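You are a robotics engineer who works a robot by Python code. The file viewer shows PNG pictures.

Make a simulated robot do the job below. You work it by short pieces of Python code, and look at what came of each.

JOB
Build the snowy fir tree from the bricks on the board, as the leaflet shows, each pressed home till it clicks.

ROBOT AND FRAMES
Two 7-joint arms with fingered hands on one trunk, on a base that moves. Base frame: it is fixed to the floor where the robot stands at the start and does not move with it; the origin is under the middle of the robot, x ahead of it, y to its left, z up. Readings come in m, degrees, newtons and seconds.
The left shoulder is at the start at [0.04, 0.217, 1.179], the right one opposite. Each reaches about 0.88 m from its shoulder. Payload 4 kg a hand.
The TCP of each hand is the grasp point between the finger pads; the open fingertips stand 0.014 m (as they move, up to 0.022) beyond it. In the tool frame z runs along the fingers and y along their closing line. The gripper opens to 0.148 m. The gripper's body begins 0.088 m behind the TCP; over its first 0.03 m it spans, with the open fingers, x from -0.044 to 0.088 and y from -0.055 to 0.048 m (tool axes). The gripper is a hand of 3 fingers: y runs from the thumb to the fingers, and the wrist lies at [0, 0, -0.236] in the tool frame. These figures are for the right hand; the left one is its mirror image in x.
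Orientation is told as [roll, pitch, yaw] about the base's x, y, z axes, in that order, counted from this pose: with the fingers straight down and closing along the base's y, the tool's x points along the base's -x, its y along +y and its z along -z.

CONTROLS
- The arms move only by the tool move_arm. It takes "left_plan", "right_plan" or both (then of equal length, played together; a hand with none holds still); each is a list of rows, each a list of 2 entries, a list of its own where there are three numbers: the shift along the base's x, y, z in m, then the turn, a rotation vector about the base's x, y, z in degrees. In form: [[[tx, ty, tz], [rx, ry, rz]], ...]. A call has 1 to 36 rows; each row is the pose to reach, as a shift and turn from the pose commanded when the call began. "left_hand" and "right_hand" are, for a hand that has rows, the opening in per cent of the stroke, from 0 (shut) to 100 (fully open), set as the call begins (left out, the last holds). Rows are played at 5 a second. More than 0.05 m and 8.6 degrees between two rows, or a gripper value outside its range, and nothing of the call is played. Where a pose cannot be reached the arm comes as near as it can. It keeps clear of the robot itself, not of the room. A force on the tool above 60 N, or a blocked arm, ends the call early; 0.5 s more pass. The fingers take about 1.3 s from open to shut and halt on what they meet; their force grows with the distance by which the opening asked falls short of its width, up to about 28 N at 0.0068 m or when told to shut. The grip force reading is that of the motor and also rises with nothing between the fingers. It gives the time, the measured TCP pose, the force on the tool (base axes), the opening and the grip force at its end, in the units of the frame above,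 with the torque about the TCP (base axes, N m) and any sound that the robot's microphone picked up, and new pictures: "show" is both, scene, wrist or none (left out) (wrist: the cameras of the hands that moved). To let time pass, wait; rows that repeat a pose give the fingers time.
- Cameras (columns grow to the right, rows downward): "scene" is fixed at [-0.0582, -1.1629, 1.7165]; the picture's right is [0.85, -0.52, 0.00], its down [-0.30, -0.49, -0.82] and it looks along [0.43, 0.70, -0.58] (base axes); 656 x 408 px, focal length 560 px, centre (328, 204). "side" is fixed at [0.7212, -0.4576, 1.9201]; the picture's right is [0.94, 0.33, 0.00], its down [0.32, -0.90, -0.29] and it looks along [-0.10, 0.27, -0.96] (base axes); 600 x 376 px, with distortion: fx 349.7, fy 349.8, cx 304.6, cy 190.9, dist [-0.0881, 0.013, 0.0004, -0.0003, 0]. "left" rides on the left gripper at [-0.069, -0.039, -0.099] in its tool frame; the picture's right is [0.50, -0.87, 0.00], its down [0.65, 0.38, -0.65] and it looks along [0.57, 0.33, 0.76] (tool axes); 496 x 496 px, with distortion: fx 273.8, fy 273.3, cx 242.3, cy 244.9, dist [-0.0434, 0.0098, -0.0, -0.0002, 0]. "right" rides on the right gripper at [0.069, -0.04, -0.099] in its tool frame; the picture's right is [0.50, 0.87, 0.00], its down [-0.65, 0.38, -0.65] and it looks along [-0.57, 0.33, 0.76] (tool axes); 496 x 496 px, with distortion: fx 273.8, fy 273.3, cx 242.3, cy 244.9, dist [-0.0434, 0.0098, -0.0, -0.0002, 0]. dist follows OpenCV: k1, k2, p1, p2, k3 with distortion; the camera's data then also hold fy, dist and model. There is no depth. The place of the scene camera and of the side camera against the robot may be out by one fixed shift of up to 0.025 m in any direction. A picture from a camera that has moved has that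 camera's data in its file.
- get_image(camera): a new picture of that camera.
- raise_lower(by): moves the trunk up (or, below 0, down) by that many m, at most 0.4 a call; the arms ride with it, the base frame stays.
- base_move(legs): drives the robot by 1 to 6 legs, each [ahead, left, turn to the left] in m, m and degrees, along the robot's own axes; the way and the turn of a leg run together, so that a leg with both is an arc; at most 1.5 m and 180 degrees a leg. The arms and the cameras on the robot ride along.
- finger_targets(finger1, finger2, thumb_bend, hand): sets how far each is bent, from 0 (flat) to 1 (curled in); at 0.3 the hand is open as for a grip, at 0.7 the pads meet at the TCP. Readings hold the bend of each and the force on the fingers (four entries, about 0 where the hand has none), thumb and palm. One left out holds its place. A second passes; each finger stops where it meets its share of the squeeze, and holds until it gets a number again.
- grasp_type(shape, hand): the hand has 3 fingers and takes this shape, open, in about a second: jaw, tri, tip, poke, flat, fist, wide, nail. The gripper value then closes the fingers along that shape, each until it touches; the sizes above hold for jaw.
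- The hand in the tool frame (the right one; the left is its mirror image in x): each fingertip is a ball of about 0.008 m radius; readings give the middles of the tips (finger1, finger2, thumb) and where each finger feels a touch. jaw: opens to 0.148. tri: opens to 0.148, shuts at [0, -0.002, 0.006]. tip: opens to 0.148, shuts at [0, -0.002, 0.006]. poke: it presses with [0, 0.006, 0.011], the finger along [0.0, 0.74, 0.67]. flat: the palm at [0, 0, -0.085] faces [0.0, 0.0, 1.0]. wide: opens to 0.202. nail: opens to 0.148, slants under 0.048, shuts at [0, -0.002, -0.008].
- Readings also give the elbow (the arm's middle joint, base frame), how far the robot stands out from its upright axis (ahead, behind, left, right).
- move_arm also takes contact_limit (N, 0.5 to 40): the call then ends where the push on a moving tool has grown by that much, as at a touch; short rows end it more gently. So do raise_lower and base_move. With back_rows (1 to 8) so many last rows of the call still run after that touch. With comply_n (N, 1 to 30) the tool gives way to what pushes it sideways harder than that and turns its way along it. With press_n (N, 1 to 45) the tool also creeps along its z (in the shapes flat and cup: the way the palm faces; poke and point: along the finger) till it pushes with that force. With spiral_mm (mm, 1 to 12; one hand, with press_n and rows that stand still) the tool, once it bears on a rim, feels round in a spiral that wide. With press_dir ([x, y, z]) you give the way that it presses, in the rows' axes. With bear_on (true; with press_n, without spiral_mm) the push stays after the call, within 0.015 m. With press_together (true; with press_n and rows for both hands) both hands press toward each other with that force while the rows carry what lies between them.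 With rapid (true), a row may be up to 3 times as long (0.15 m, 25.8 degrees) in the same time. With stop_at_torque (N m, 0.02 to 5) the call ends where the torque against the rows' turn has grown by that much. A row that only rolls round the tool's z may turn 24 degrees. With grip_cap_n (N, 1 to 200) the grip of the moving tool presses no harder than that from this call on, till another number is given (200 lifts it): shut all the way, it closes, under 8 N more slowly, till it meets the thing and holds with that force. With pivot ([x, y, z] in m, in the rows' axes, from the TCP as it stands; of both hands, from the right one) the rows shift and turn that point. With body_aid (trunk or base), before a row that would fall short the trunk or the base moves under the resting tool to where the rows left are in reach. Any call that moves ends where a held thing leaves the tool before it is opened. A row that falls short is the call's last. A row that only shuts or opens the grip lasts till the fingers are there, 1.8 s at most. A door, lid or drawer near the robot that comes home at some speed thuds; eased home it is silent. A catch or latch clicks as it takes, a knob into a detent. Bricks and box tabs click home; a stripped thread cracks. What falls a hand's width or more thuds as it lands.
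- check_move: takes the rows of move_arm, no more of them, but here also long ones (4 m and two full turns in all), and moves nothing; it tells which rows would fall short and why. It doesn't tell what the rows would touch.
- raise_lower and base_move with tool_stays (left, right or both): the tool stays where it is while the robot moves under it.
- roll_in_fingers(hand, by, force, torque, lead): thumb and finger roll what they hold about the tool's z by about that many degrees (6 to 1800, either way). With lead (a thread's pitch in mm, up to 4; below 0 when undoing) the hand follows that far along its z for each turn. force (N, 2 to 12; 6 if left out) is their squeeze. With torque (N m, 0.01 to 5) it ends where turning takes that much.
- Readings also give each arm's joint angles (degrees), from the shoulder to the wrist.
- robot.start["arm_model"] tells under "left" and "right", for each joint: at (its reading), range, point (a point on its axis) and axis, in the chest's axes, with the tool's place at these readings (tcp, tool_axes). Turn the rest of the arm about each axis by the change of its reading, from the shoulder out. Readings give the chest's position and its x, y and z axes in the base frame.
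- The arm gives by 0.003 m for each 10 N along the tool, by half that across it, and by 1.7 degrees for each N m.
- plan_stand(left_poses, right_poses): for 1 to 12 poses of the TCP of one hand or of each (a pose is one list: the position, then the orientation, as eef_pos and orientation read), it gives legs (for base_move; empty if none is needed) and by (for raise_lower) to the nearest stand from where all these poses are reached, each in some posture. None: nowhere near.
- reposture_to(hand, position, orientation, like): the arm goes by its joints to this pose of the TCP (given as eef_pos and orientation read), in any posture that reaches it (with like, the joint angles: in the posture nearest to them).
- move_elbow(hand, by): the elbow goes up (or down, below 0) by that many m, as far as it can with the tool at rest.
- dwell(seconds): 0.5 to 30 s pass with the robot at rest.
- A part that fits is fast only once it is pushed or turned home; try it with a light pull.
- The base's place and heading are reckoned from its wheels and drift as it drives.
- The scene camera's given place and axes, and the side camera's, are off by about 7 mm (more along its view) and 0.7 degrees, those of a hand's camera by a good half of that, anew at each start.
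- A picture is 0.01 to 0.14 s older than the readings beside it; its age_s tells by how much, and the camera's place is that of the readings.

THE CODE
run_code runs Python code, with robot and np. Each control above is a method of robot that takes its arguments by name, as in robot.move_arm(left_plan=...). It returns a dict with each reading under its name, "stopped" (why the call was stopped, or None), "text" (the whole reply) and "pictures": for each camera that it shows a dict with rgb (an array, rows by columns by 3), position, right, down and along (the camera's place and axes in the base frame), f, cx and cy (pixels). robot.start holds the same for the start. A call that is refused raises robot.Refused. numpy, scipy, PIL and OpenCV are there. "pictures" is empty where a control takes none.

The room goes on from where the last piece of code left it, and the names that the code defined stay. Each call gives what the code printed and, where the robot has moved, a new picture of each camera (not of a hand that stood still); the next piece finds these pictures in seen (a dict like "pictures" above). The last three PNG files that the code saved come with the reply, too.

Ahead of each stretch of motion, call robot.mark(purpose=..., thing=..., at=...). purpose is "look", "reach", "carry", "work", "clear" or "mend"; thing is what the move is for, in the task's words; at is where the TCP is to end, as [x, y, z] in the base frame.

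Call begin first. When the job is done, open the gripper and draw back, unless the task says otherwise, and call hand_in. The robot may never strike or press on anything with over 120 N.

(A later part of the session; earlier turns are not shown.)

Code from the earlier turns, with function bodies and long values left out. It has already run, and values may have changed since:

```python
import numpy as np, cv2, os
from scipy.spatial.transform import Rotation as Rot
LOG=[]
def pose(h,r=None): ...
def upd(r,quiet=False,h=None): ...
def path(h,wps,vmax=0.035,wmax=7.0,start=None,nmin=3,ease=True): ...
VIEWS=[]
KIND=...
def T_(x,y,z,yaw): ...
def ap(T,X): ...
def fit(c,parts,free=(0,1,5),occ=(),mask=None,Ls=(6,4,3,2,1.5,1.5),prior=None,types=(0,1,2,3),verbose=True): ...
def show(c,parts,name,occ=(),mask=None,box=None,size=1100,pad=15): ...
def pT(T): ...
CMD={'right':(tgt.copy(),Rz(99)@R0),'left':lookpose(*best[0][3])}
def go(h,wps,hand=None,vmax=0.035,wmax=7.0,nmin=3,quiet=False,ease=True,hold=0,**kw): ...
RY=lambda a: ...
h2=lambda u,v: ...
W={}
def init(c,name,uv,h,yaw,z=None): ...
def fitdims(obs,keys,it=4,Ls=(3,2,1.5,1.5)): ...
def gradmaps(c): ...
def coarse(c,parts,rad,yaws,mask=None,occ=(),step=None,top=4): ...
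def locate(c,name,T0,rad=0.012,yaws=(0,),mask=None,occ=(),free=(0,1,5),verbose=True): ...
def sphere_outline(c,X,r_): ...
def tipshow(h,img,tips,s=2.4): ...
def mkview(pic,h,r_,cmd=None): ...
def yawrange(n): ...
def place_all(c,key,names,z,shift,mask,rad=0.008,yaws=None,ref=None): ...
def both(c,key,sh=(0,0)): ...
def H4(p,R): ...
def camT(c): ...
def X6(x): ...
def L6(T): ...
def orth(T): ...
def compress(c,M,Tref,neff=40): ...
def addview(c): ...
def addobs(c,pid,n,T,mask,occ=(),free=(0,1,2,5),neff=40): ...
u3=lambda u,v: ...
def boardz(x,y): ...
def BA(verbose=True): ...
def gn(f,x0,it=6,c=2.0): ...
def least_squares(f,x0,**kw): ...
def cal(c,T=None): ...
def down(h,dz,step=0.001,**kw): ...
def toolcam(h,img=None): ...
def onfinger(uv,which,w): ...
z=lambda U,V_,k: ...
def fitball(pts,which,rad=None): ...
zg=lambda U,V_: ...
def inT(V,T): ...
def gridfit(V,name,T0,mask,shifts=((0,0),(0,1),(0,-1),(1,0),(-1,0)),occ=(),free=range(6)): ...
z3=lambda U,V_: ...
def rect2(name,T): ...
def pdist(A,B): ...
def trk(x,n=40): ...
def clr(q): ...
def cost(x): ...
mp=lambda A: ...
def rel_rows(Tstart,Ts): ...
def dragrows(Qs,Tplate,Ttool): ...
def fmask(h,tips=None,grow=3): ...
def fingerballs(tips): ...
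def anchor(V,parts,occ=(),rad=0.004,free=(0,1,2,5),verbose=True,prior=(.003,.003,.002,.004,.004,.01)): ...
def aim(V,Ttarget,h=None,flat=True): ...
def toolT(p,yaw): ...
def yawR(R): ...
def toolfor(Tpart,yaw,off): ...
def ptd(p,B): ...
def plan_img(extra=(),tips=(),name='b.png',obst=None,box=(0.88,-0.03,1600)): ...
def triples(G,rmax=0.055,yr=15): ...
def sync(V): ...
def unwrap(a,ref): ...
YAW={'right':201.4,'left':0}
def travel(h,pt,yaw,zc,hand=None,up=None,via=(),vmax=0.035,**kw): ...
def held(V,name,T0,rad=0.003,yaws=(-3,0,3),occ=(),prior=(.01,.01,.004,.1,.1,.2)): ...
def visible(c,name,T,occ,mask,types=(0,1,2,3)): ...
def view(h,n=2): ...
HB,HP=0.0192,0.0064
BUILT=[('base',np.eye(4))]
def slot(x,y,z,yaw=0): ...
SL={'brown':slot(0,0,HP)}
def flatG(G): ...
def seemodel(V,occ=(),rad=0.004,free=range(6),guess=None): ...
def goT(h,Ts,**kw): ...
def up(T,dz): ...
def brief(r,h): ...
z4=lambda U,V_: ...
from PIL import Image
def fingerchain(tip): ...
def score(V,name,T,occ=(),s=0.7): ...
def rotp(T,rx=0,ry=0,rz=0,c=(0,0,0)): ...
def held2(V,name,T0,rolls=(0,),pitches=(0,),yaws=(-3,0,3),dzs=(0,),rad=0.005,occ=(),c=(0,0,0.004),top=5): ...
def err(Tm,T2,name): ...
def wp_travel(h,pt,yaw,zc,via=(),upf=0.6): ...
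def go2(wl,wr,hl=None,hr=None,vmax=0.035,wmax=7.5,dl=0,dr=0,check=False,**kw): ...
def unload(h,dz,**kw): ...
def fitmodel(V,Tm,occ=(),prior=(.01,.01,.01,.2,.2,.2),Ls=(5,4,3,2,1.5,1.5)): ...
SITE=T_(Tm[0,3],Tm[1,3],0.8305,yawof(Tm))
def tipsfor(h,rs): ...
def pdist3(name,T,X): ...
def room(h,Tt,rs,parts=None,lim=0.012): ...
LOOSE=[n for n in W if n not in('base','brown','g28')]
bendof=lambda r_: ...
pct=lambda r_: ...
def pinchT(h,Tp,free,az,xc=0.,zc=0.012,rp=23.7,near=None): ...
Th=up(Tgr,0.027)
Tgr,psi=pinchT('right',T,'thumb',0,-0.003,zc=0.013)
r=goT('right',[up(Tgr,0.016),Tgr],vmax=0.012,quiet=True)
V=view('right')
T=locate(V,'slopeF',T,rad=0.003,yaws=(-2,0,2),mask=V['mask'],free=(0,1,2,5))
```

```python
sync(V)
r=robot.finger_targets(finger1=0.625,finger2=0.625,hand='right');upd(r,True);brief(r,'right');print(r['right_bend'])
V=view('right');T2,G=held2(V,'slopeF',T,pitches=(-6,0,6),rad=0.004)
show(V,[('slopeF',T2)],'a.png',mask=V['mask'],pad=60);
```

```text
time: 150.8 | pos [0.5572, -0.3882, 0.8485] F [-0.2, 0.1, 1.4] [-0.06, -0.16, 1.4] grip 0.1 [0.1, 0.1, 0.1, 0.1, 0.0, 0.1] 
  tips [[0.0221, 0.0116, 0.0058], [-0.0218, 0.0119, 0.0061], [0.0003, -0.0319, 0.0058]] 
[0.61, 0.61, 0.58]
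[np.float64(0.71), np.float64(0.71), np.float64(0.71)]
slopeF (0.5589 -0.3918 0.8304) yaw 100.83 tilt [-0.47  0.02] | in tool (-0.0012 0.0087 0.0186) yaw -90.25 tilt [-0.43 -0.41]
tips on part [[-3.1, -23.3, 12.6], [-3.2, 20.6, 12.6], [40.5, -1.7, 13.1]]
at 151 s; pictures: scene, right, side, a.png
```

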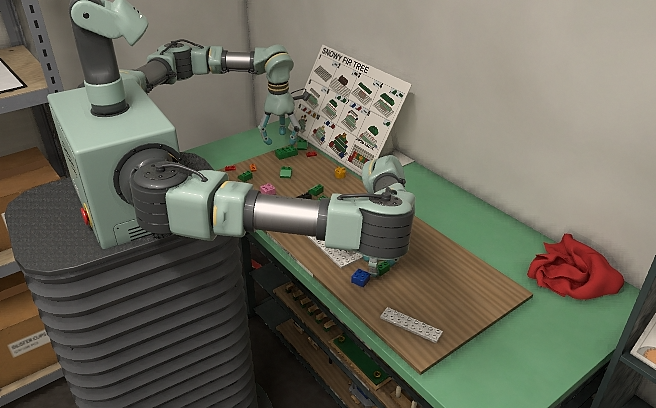

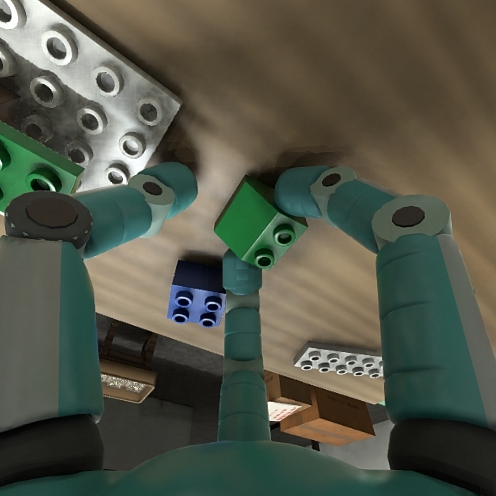

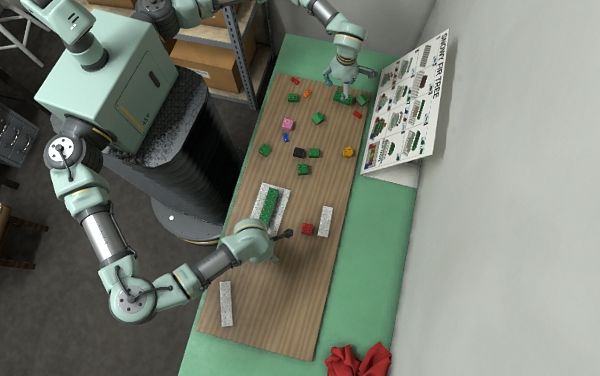

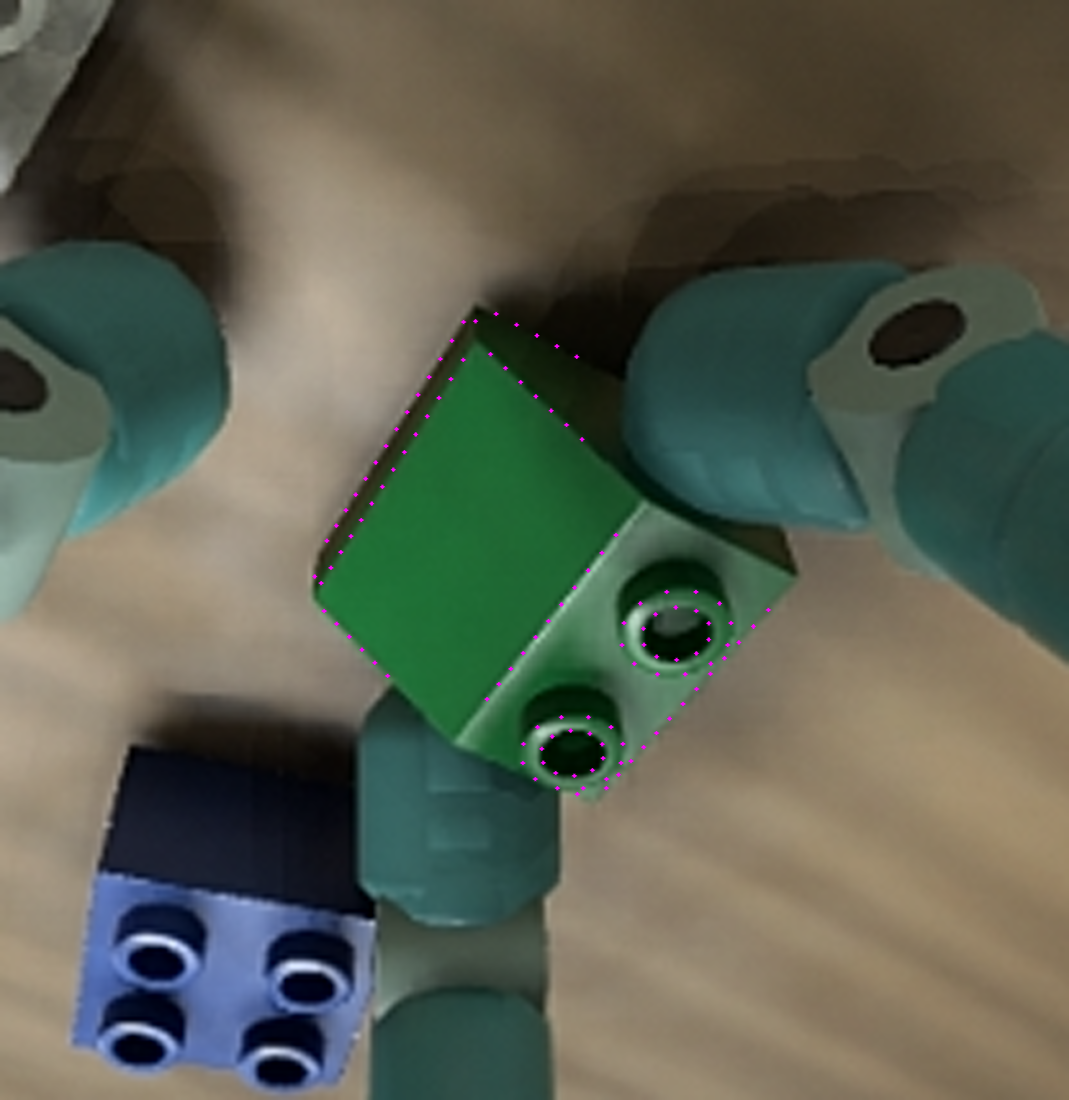

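```python
r=robot.finger_targets(finger1=0.645,finger2=0.645,hand='right');upd(r,True);brief(r,'right');print(r['right_bend'])
V=view('right');T2,G=held2(V,'slopeF',T2,pitches=(-6,0,6),rad=0.004)
show(V,[('slopeF',T2)],'a.png',mask=V['mask'],pad=60);
```

```text
time: 151.9 | pos [0.5571, -0.3854, 0.8502] F [-0.4, -1.5, 7.0] [0.07, -1.17, 4.28] grip 0.0 [0.0, 0.0, 0.0, 0.1, 0.0, 0.0] 
  tips [[0.0184, 0.0098, 0.0072], [-0.0192, 0.0101, 0.0072], [-0.0001, -0.0313, 0.0062]] 
[0.62, 0.62, 0.58]
[np.float64(0.71), np.float64(0.71), np.float64(0.7)]
slopeF (0.5595 -0.3931 0.8313) yaw 101.16 tilt [-0.77  0.  ] | in tool (-0.0009 0.0085 0.0191) yaw -90.53 tilt [-0.69 -0.49]
tips on part [[-1.5, -19.4, 11.6], [-1.5, 18.2, 12.1], [39.7, -1.3, 13.2]]
at 152 s; pictures: scene, side, a.png
```

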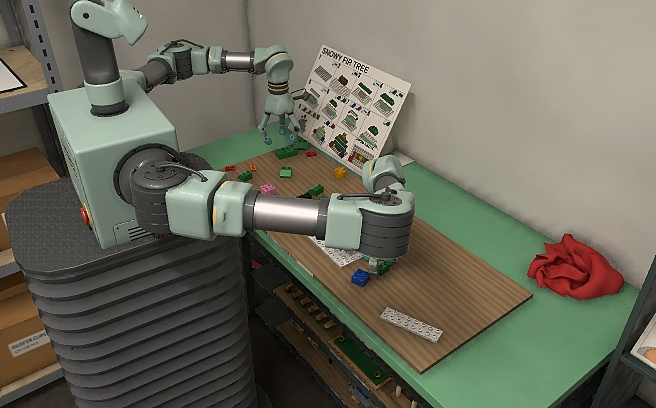

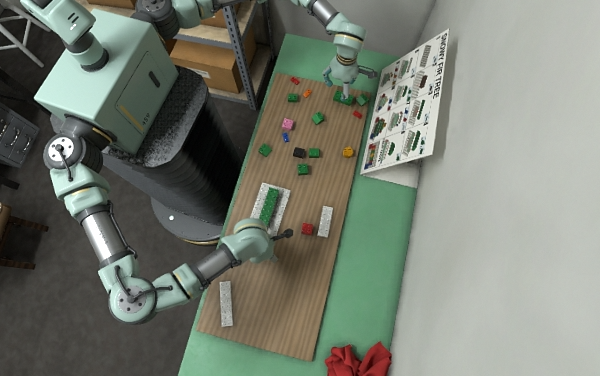

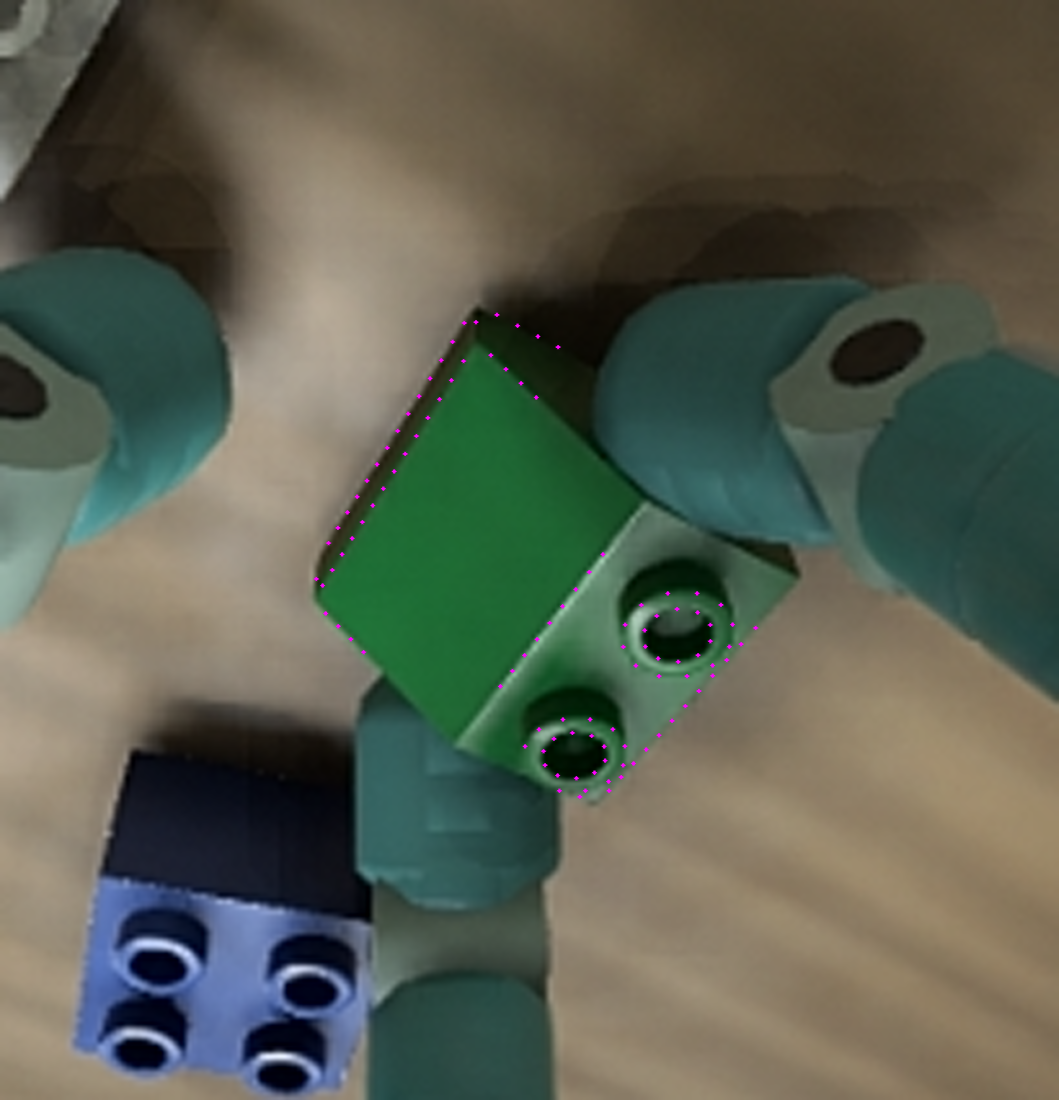

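```python
sync(V)
robot.mark(purpose='carry',thing='green slope',at=[float(x) for x in V['Tt'][:3,3]+[0,0,0.04]])
r=goT('right',[up(V['Tt'],0.045)],vmax=0.018,quiet=True);brief(r,'right');print(r['right_bend'])
V=view('right');T2,G2=held2(V,'slopeF',V['Tt']@G,pitches=(-20,-10,0,10,20),rad=0.004)
show(V,[('slopeF',T2)],'a.png',mask=V['mask'],pad=60);
```

```text
time: 153.2 | pos [0.5585, -0.386, 0.8929] F [-0.6, 0.2, 0.7] None grip 8.5 [8.8, 8.7, 0.0, 0.0, 0.0, 0.0] 
  tips [[0.0189, 0.0109, 0.0063], [-0.0187, 0.0106, 0.0062], [-0.0001, -0.0313, 0.0062]] [[0.0144, 0.0136, 0.013], [-0.0162, 0.0108, 0.0092], None]
[0.63, 0.63, 0.58]
[np.float64(0.72), np.float64(0.72), np.float64(0.41), np.float64(0.36), np.float64(0.34)]
slopeF (0.5597 -0.3922 0.8748) yaw 99.02 tilt [0.35 0.07] | in tool (-0.0013 0.0090 0.0189) yaw -88.48 tilt [ 0.38 -0.42]
tips on part [[-1.4, -20.2, 12.7], [-2.1, 17.4, 12.6], [40.2, -0.1, 13.0]]
at 153 s; pictures: scene, right, side, a.png
```

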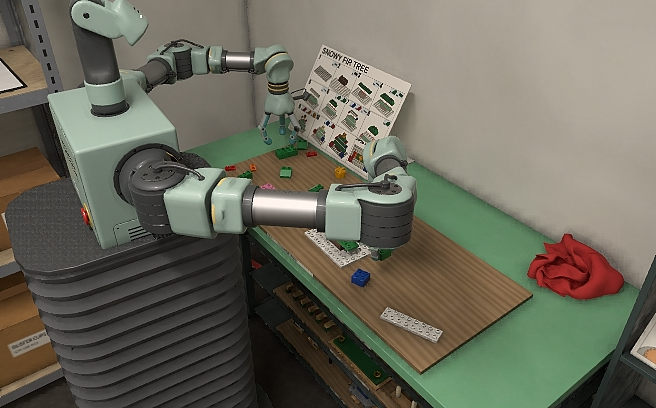

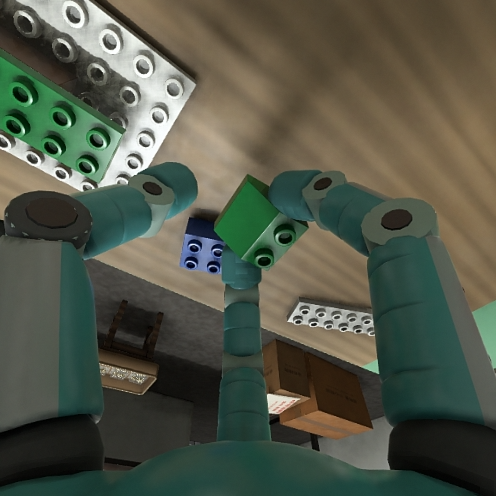

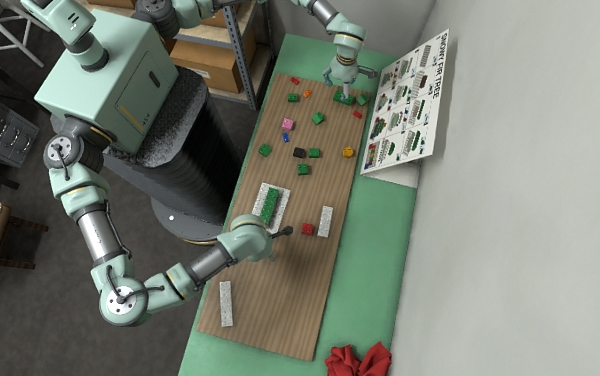

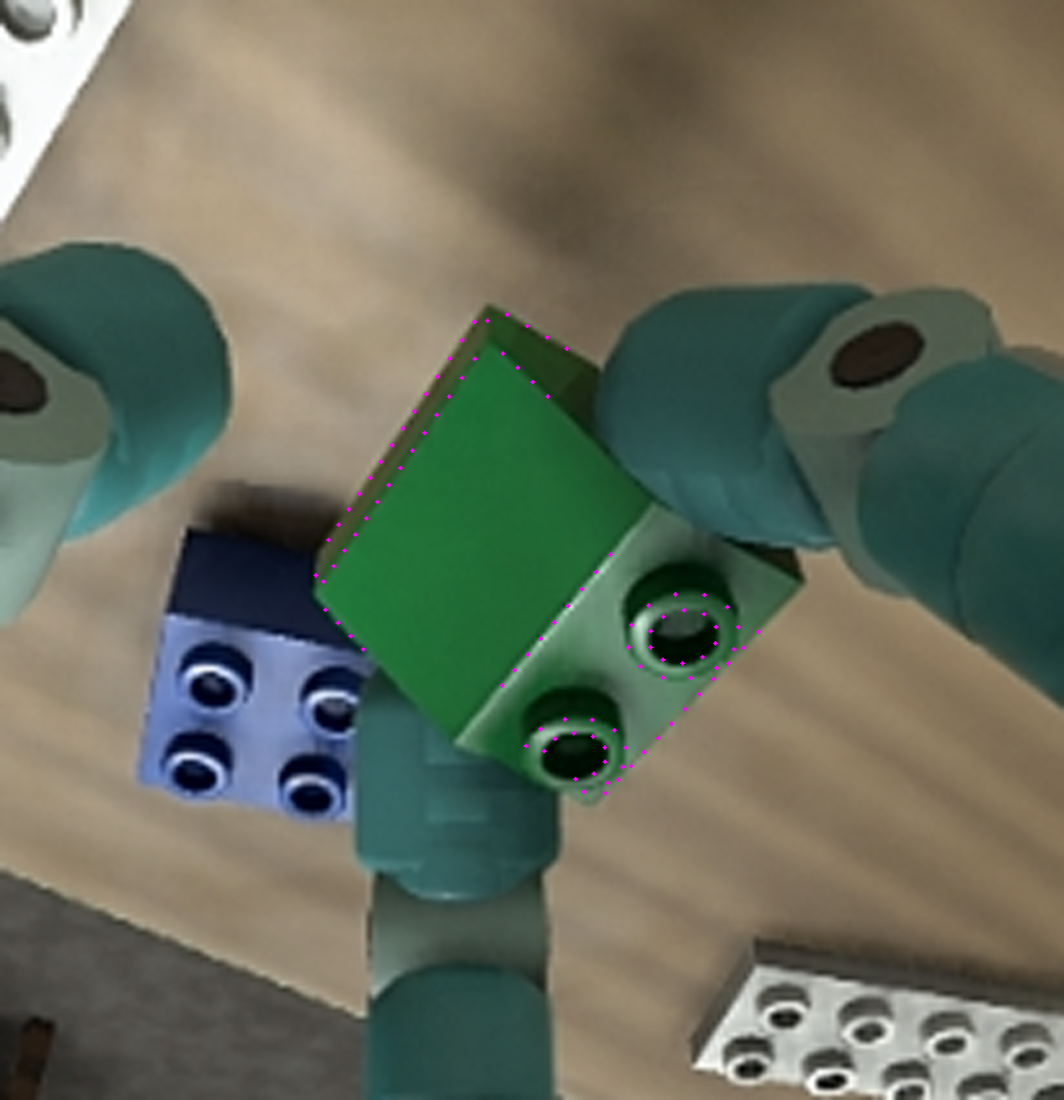

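```python
S={}  # state per hand
def meas(h,name,G,Tm=None,pic='a.png',pitches=(0,),rolls=(0,),rad=0.003,dzs=(0,),mrad=0.005):
    V=view(h);T,G2=held2(V,name,V['Tt']@G,pitches=pitches,rolls=rolls,rad=rad,dzs=dzs)
    Tm=seemodel(V,occ=[(name,T)],guess=Tm,rad=mrad);E=err(Tm,T,name)
    if pic: 
        im=show(V,[(name,T)]+[(n,Tm@t) for n,t in BUILT],None,mask=V['mask'],size=1000);Image.fromarray(im).save(pic)
    sync(V);S[h]=dict(V=V,T=T,G=G2,Tm=Tm,E=E,name=name);return S[h]
def carry(h,name,G,dz=0.009,zc=None,via=(),hand=None,lift=None,**kw):
    Tt=up(SITE@SL[name],dz)@np.linalg.inv(G);p0,Ra=CMD[h];y0=unwrap(yawR(Ra),YAW[h]);y1=unwrap(yawR(Tt[:3,:3]),kw.pop('near',y0))
    zc=zc or max(p0[2],Tt[2,3])+0.008
    wps=wp_travel(h,Tt[:3,3],y1,zc,via=via);wps[-1]=(Tt[:3,3],Tt[:3,:3])
    if len(wps)==1: wps=[(np.r_[(p0[:2]+Tt[:2,3])/2,zc],RY((y0+y1)/2))]+wps
    YAW[h]=y1;return wps
sync(V);G=G2
wps=carry('right','slopeF',G);print([(w[0].round(3),round(yawR(w[1]))) for w in wps])
robot.mark(purpose='carry',thing='green slope',at=[float(x) for x in wps[-1][0]])
r=go('right',wps,quiet=True);brief(r,'right')
s=meas('right','slopeF',G)
```

```text
[(array([ 0.559, -0.383,  0.899]), -169), (array([ 0.552, -0.349,  0.902]), -171), (array([ 0.525, -0.213,  0.902]), -178), (array([ 0.518, -0.179,  0.896]), -179), (array([ 0.518, -0.179,  0.89 ]), -179)]
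time: 156.2 | pos [0.518, -0.1838, 0.8894] F [0.5, 0.2, -0.6] None grip 9.1 [9.0, 8.9, 0.1, 0.0, 0.0, 0.0] 
  tips [[0.0189, 0.0109, 0.0063], [-0.018, 0.0089, 0.0053], [-0.0001, -0.0313, 0.0062]] [[0.015, 0.0132, 0.0124], [-0.016, 0.0095, 0.0078], None]
[np.float64(0.59)]
slopeF (0.5170 -0.1901 0.8726) yaw 87.74 tilt [ 0.35 -0.31] | in tool (-0.0006 0.0086 0.0180) yaw -86.58 tilt [0.62 0.12]
tips on part [[-1.1, -19.5, 11.9], [-1.3, 17.5, 12.5], [39.9, 2.0, 11.7]]
fit base n 317 / 829 med 0.78 d mm [-0.54 -1.69 -1.61] deg [-0.3  -0.16  0.  ] sd [0.08 0.14 0.2  2.66 2.72 1.16]
model (0.5212 -0.2426 0.8289) yaw -91.26 tilt [-0.16  0.3 ]
off slot (0.0042 0.0053 0.0120) yaw -1.00 tilt [-0.6  -0.52]
at 156 s; pictures: scene, right, side, a.png
```

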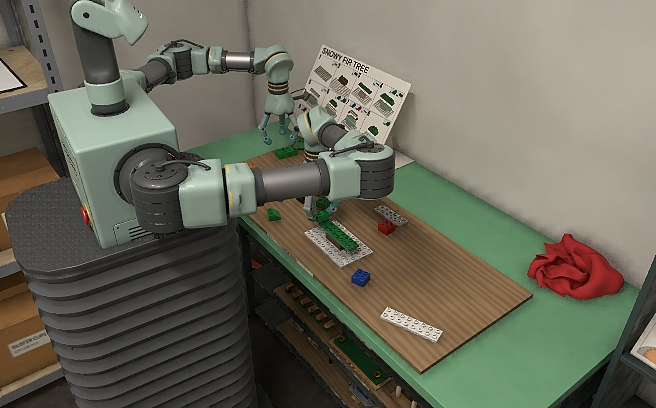

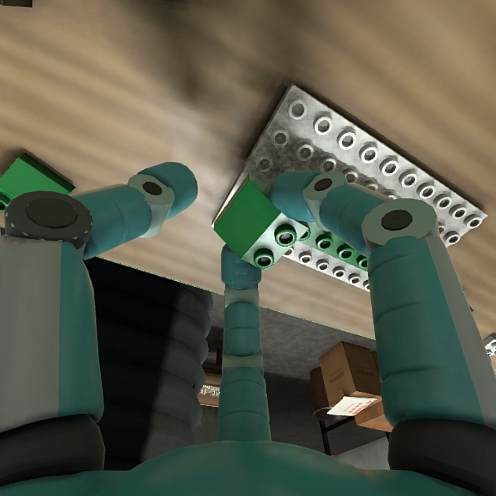

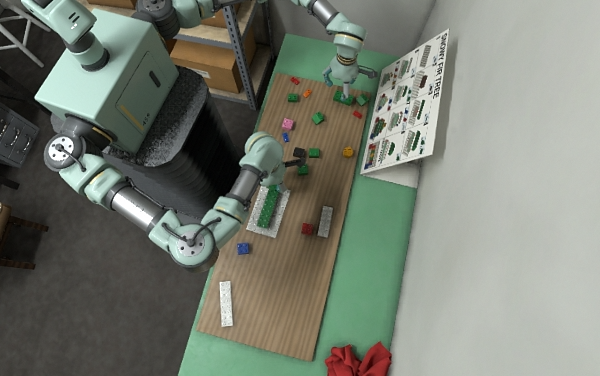

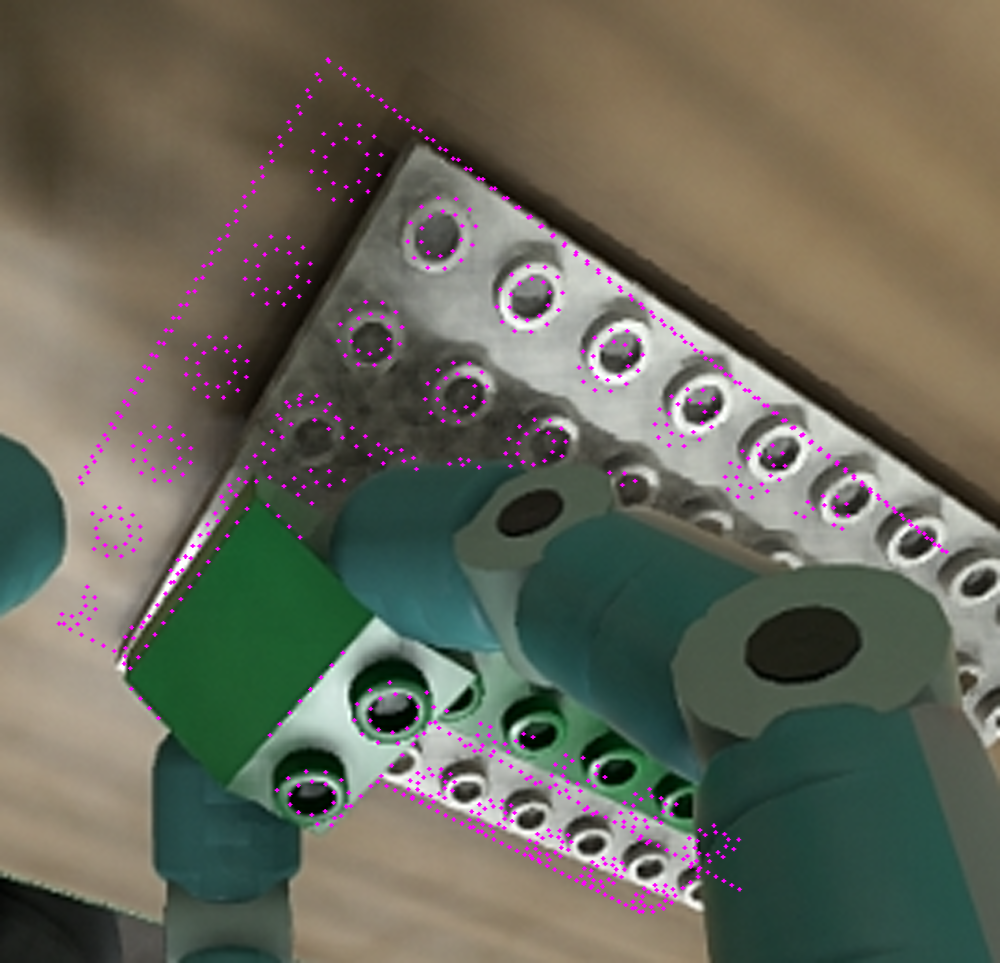

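```python
def findmodel(V,guess,occ=(),rad=0.03,yaws=range(-14,15,2)):
    ps=[(n,guess@t) for n,t in BUILT];res=[]
    for y in yaws:
        D0,s_=coarse(V,ps,rad,(y,),V['mask'],occ);res.append((s_,D0@guess))
    res.sort(key=lambda o:-o[0]);out=[]
    for s_,g in res[:4]:
        Dm,M=fit(V,[(n,g@t) for n,t in BUILT],mask=V['mask'],occ=occ,free=range(6),Ls=(3,2,1.5,1.5),prior=(.01,.01,.003,.006,.006,.05),verbose=False);g=Dm@g
        out.append((score(V,'base',g,list(occ)+[(n,g@t) for n,t in BUILT]),g))
    out.sort(key=lambda o:-o[0]);print([round(float(o[0]),2) for o in out],pT(out[0][1]));return out[0][1]
for c_ in VIEWS[-8:]:
    if c_['hand']!='right': continue
    v_=cal(c_);print(c_['r']['time'],end=' ')
    try: g=findmodel(v_,SITE)
    except Exception as ex_: print(ex_)
```

```text
141.5 [0.79, 0.79, 0.79, 0.13] (0.5168 -0.2359 0.8308) yaw -90.27 tilt [ 0.17 -0.  ]
145.5 [0.79, 0.79, 0.79, 0.79] (0.5268 -0.2586 0.8302) yaw -87.17 tilt [ 0.03 -0.08]
147.7 [0.72, 0.72, 0.72, 0.72] (0.5264 -0.2598 0.8312) yaw -87.02 tilt [-0.03  0.15]
149.7 [0.62, 0.62, 0.62, 0.62] (0.5282 -0.2592 0.8312) yaw -87.05 tilt [0.09 0.03]
150.8 [0.64, 0.64, 0.64, 0.64] (0.5271 -0.2587 0.8307) yaw -86.95 tilt [0.11 0.13]
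151.9 [0.64, 0.64, 0.64, 0.28] (0.5274 -0.2602 0.8313) yaw -86.91 tilt [-0.02  0.12]
153.2 [0.76, 0.76, 0.76, 0.76] (0.5273 -0.2588 0.8309) yaw -87.04 tilt [-0.01  0.  ]
156.2 [0.61, 0.61, 0.27, 0.2] (0.5258 -0.2602 0.8321) yaw -87.09 tilt [0.19 0.11]
at 156 s; pictures: none, as the robot has not moved
```

```python
SITE=T_(0.5268,-0.2593,0.8305,-87.05)
s=S['right'];Tm=g;G=s['G']
Tg=up(Tm@SL['slopeF'],0.0065)@np.linalg.inv(G)
robot.mark(purpose='carry',thing='green slope',at=[float(x) for x in Tg[:3,3]])
r=goT('right',[up(Tg,0.0015),Tg],vmax=0.012,quiet=True);brief(r,'right')
s=meas('right','slopeF',G)
```

```text
time: 157.6 | pos [0.5217, -0.2031, 0.8884] F [0.3, -0.1, 0.2] None grip 8.7 [9.0, 9.0, 0.0, 0.1, 0.0, 0.0] 
  tips [[0.0189, 0.0109, 0.0063], [-0.018, 0.0089, 0.0053], [-0.0001, -0.0313, 0.0062]] [[0.0154, 0.0125, 0.0122], [-0.0163, 0.01, 0.0072], None]
[np.float64(0.64)]
slopeF (0.5245 -0.2123 0.8708) yaw 93.03 tilt [-0.18  0.1 ] | in tool (-0.0005 0.0086 0.0179) yaw -86.78 tilt [0.42 0.01]
tips on part [[-1.2, -19.4, 11.8], [-1.3, 17.5, 12.5], [39.8, 1.9, 11.7]]
fit base n 740 / 787 med 0.20 d mm [0.49 0.7  0.55] deg [-0.01  0.03  0.07] sd [0.03 0.05 0.07 1.01 1.18 0.5 ]
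model (0.5277 -0.2609 0.8311) yaw -86.98 tilt [0.03 0.01]
off slot (0.0007 0.0007 0.0077) yaw 0.01 tilt [0.1  0.21]
at 158 s; pictures: scene, right, side, a.png
```

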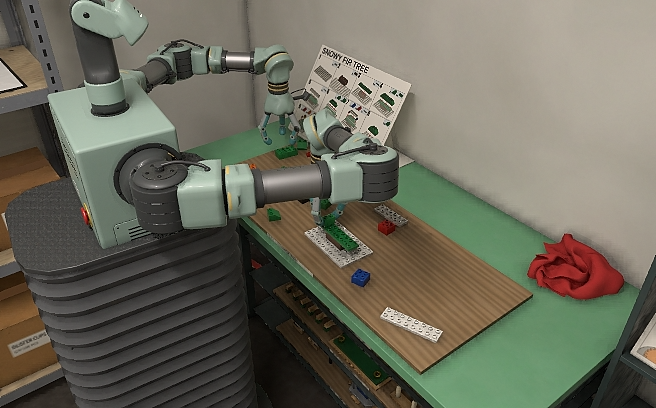

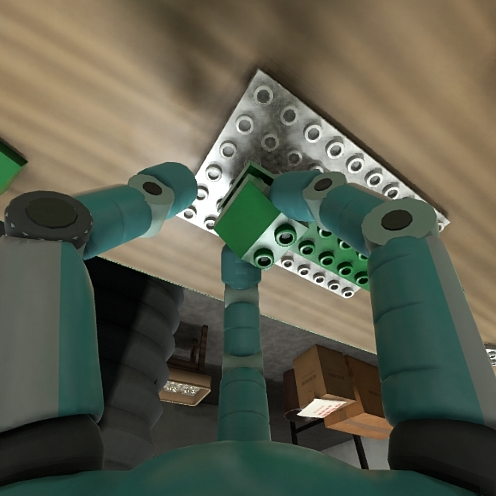

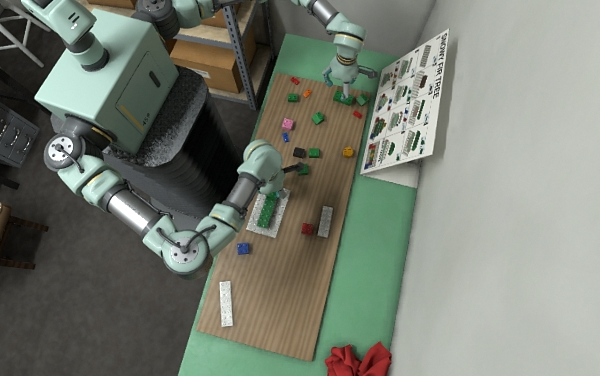

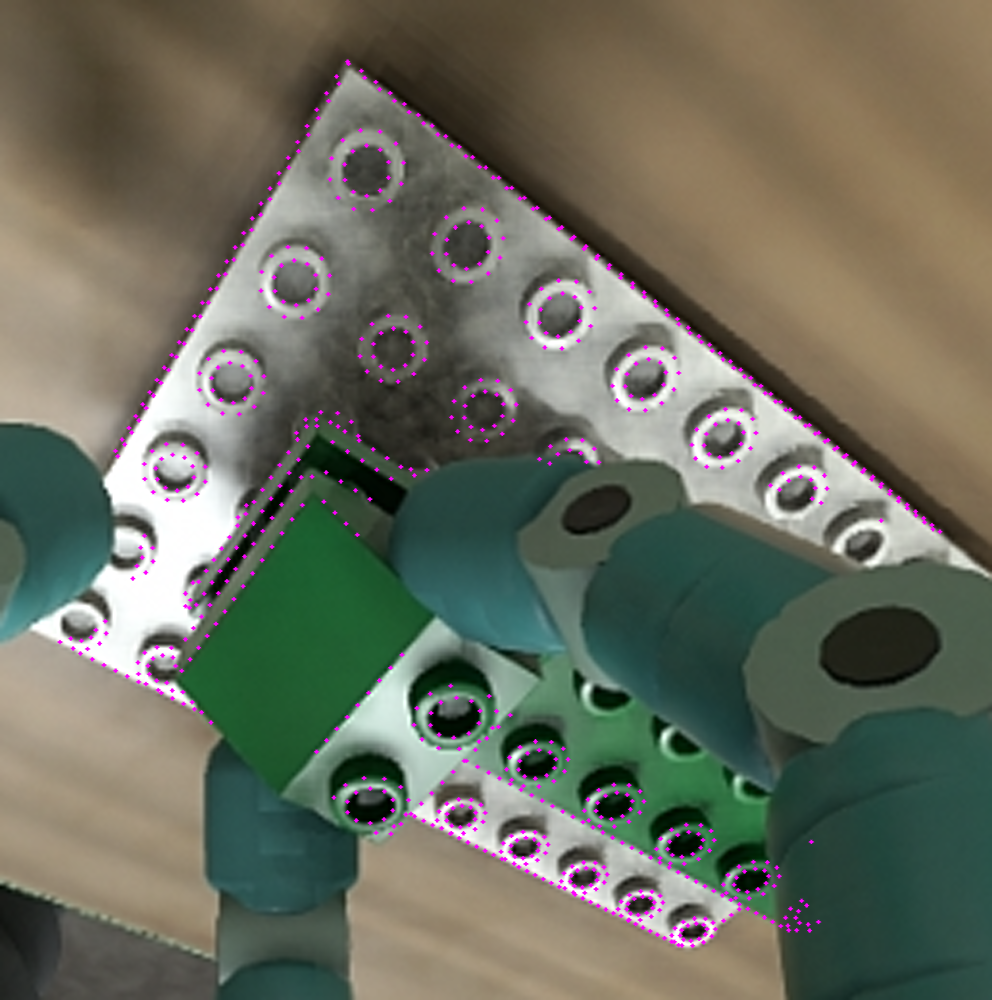

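```python
def setdown(h,dz=0.003,pic='a.png',mid=0.005):
    s=S[h];Ts=s['Tm']@SL[s['name']];iG=np.linalg.inv(s['G']);Tb=up(Ts,dz)@iG
    Tl=[Tb] if s['E'][2,3]<mid else [up(Ts,mid+0.3*(s['E'][2,3]-mid))@iG,Tb]
    r=goT(h,Tl,vmax=0.003,quiet=True);brief(r,h);return meas(h,s['name'],s['G'],Tm=s['Tm'],pic=pic,rad=0.002,mrad=0.003)
robot.mark(purpose='carry',thing='green slope',at=[float(x) for x in (up(S['right']['Tm']@SL['slopeF'],0.003)@np.linalg.inv(S['right']['G']))[:3,3]])
s=setdown('right')
```

```text
time: 158.5 | pos [0.5222, -0.204, 0.885] F [-0.7, -0.8, 2.6] None grip 9.1 [9.2, 9.4, 0.0, 0.0, 0.0, 0.0] 
  tips [[0.0189, 0.0109, 0.0063], [-0.018, 0.0089, 0.0053], [-0.0001, -0.0313, 0.0062]] [[0.0143, 0.0122, 0.0118], [-0.0164, 0.0096, 0.0073], None]
[np.float64(0.63)]
slopeF (0.5240 -0.2104 0.8681) yaw 92.94 tilt [-0.03  0.08] | in tool (-0.0005 0.0085 0.0177) yaw -86.77 tilt [ 0.47 -0.06]
tips on part [[-1.3, -19.4, 11.6], [-1.4, 17.6, 12.3], [39.8, 2.0, 11.6]]
fit base n 735 / 780 med 0.20 d mm [-0.11  0.49 -0.09] deg [ 0.08  0.14 -0.1 ] sd [0.04 0.05 0.07 0.96 1.14 0.5 ]
model (0.5264 -0.2589 0.8310) yaw -87.08 tilt [ 0.17 -0.07]
off slot (0.0006 0.0001 0.0051) yaw 0.02 tilt [0.16 0.2 ]
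at 159 s; pictures: scene, side, a.png
```

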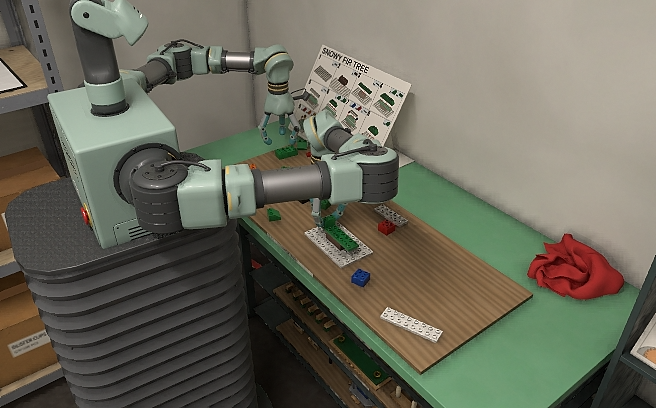

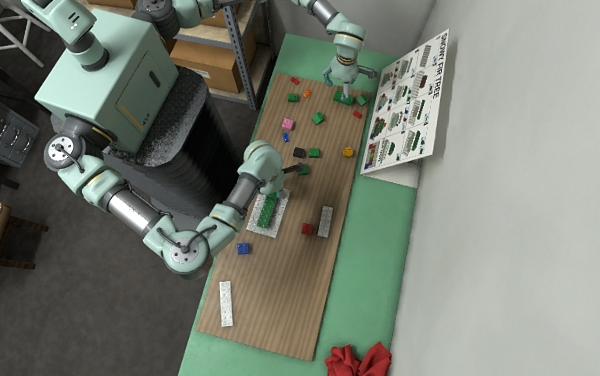

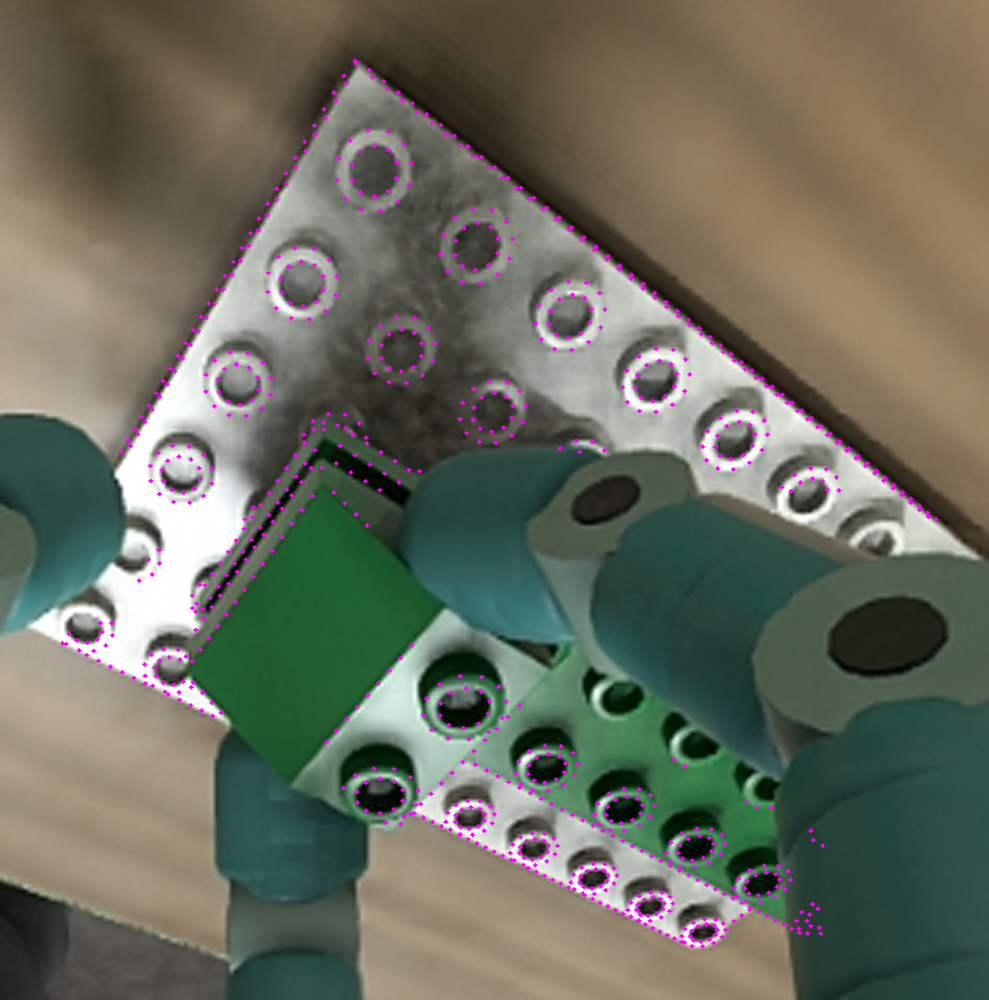

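```python
def onray(h,z=0.004):
    """the offset from the slot, with the part moved along the view ray to the known height"""
    s=S[h];Ts=s['Tm']@SL[s['name']];iT=np.linalg.inv(Ts);c_=ap(iT,np.array([s['V']['position']]))[0];p=s['E'][:3,3];d_=p+[0,0,.012]-c_
    q=p+d_*(z-p[2])/d_[2];print('on ray',(q*1e3).round(2));return -(Ts[:3,:3]@np.r_[q[:2],0])
def press(h,N,d_=(0,0,0),n=7,**kw):
    d_=list(map(float,d_));r=robot.move_arm(**{h+'_plan':[[d_,[0,0,0]]]*n},press_n=N,press_dir=[0,0,-1],**kw);upd(r,True);brief(r,h);CMD[h]=pose(h);return r
d_=onray('right')
robot.mark(purpose='work',thing='green slope',at=[float(x) for x in S['right']['V']['Tt'][:3,3]-[0,0,0.004]])
r=press('right',15,d_*0.8)
s=meas('right','slopeF',S['right']['G'],Tm=S['right']['Tm'],dzs=(0,0.003,0.006),pitches=(-8,0,8))
```

```text
on ray [0.09 0.7  4.  ]
time: 160.4 | stopped in row 7 (right hand): the held thing left the tool; the commanded pose is now the measured one | pos [0.5233, -0.2037, 0.8784] F [0.5, 0.7, -1.3] [-2.15, 0.0, 8.51] grip 8.1 [7.9, 8.1, 0.0, 0.0, 0.1, 0.1] 
  tips [[0.0195, 0.0097, 0.0072], [-0.0192, 0.0097, 0.0063], [-0.0001, -0.0313, 0.0062]] [[0.0175, 0.0105, 0.006], [-0.0149, 0.0099, 0.0067], None]
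[np.float64(0.64), np.float64(0.64), np.float64(0.64), np.float64(0.64), np.float64(0.64)]
slopeF (0.5282 -0.2109 0.8683) yaw 93.15 tilt [-0.74 -1.54] | in tool (0.0005 0.0082 0.0110) yaw -87.14 tilt [-0.57  1.73]
tips on part [[-0.4, -19.1, 3.7], [-2.3, 19.5, 5.0], [39.5, 2.5, 3.6]]
fit base n 709 / 756 med 0.19 d mm [0.14 0.5  1.53] deg [0.33 0.03 0.48] sd [0.04 0.04 0.06 0.86 1.1  0.5 ]
model (0.5294 -0.2591 0.8325) yaw -87.60 tilt [ 0.21 -0.4 ]
off slot (0.0004 -0.0007 0.0035) yaw 0.76 tilt [-1.1   0.99]
at 160 s; pictures: scene, right, side, a.png
```

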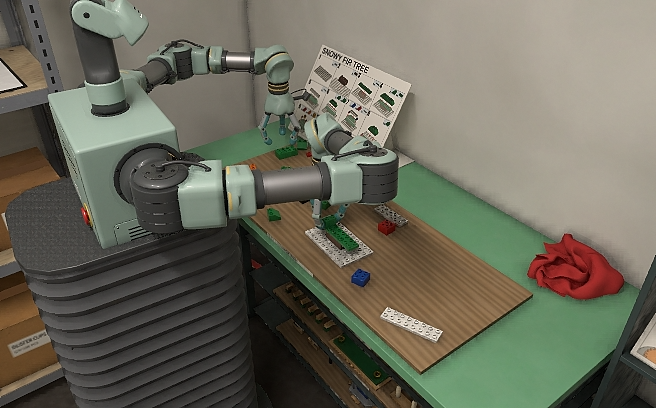

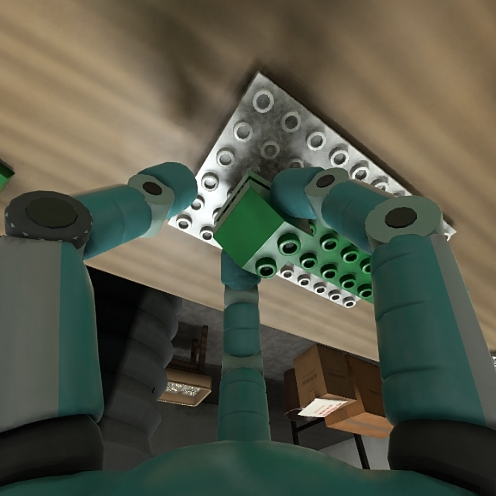

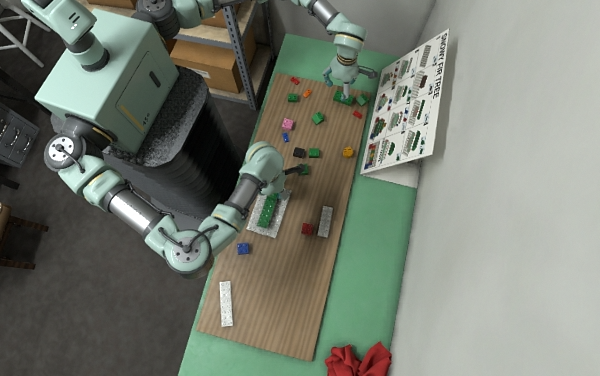

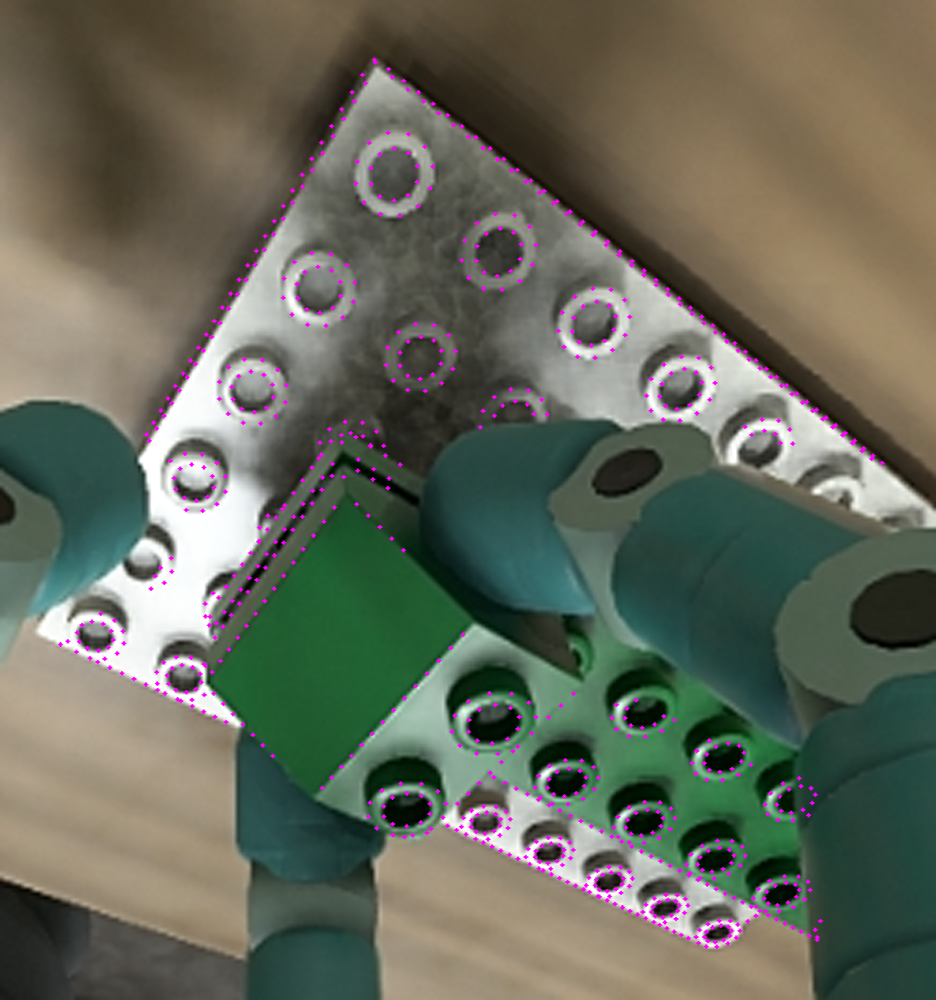

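```python
def topT(h,xc=0.,yc=0.,clear=0.003,flat=True):
    """pose with the closed tips over the part that stands on its slot"""
    s=S[h];Ts=s['Tm']@SL[s['name']];t=KIND[s['name']][0];H=(HP if t=='p' else HB)+0.004+0.004
    return H4(ap(Ts,np.array([[xc,yc,H+0.014+clear]]))[0],RY(yawR(s['V']['Tt'][:3,:3])))
def letgo(h,Tp,hand=32,extra=0.):
    p0,Ra=CMD[h];wps=[(np.r_[p0[:2],p0[2]+0.7*(Tp[2,3]-p0[2])+extra],Ra),(Tp[:3,3]+[0,0,extra],Tp[:3,:3])]
    rows=[[[0,0,extra*.7],[0,0,0]]]+path(h,wps,0.014,7,start=CMD[h]);r=robot.move_arm(**{h+'_plan':rows,h+'_hand':hand});upd(r,True);brief(r,h);CMD[h]=(Tp[:3,3].copy(),Tp[:3,:3].copy());return r
def onslot(h,pic='a.png',dz=0.003):
    s=S[h];V=view(h);Tm=seemodel(V,occ=[(s['name'],up(s['Tm']@SL[s['name']],dz))],guess=s['Tm']);T,G=held2(V,s['name'],up(Tm@SL[s['name']],dz),rad=0.002,yaws=(0,),dzs=(0,));E=err(Tm,T,s['name'])
    if pic: Image.fromarray(show(V,[(s['name'],T)]+[(n,Tm@t) for n,t in BUILT],None,mask=V['mask'],size=1000)).save(pic)
    sync(V);S[h]=dict(V=V,T=T,G=G,Tm=Tm,E=E,name=s['name']);return S[h]
Tp=topT('right',-0.0025)
robot.mark(purpose='work',thing='green slope',at=[float(x) for x in Tp[:3,3]])
r=letgo('right',Tp)
s=onslot('right')
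```

```text
time: 162.1 | pos [0.5249, -0.2155, 0.908] F [-0.2, 0.2, -0.1] None grip 0.0 [0.0, 0.1, 0.1, 0.0, 0.1, 0.0] 
  tips [[0.0278, 0.0157, 0.0064], [-0.0284, 0.0161, 0.0064], [-0.0001, -0.0313, 0.0062]] 
fit base n 908 / 957 med 0.20 d mm [-0.22  0.18 -0.39] deg [-0.36 -0.05  0.4 ] sd [0.03 0.04 0.07 1.12 1.11 0.46]
model (0.5290 -0.2600 0.8321) yaw -87.19 tilt [ 0.15 -0.04]
[np.float64(0.65)]
slopeF (0.5267 -0.2121 0.8667) yaw 92.40 tilt [ 0.38 -1.64] | in tool (0.0009 -0.0011 0.0434) yaw -86.42 tilt [0.21 1.64]
tips on part [[-14.1, -27.7, 37.5], [-18.0, 28.4, 37.3], [31.1, 3.1, 36.3]]
off slot (0.0000 0.0001 0.0026) yaw -0.40 tilt [-1.61 -0.15]
at 162 s; pictures: scene, right, side, a.png
```

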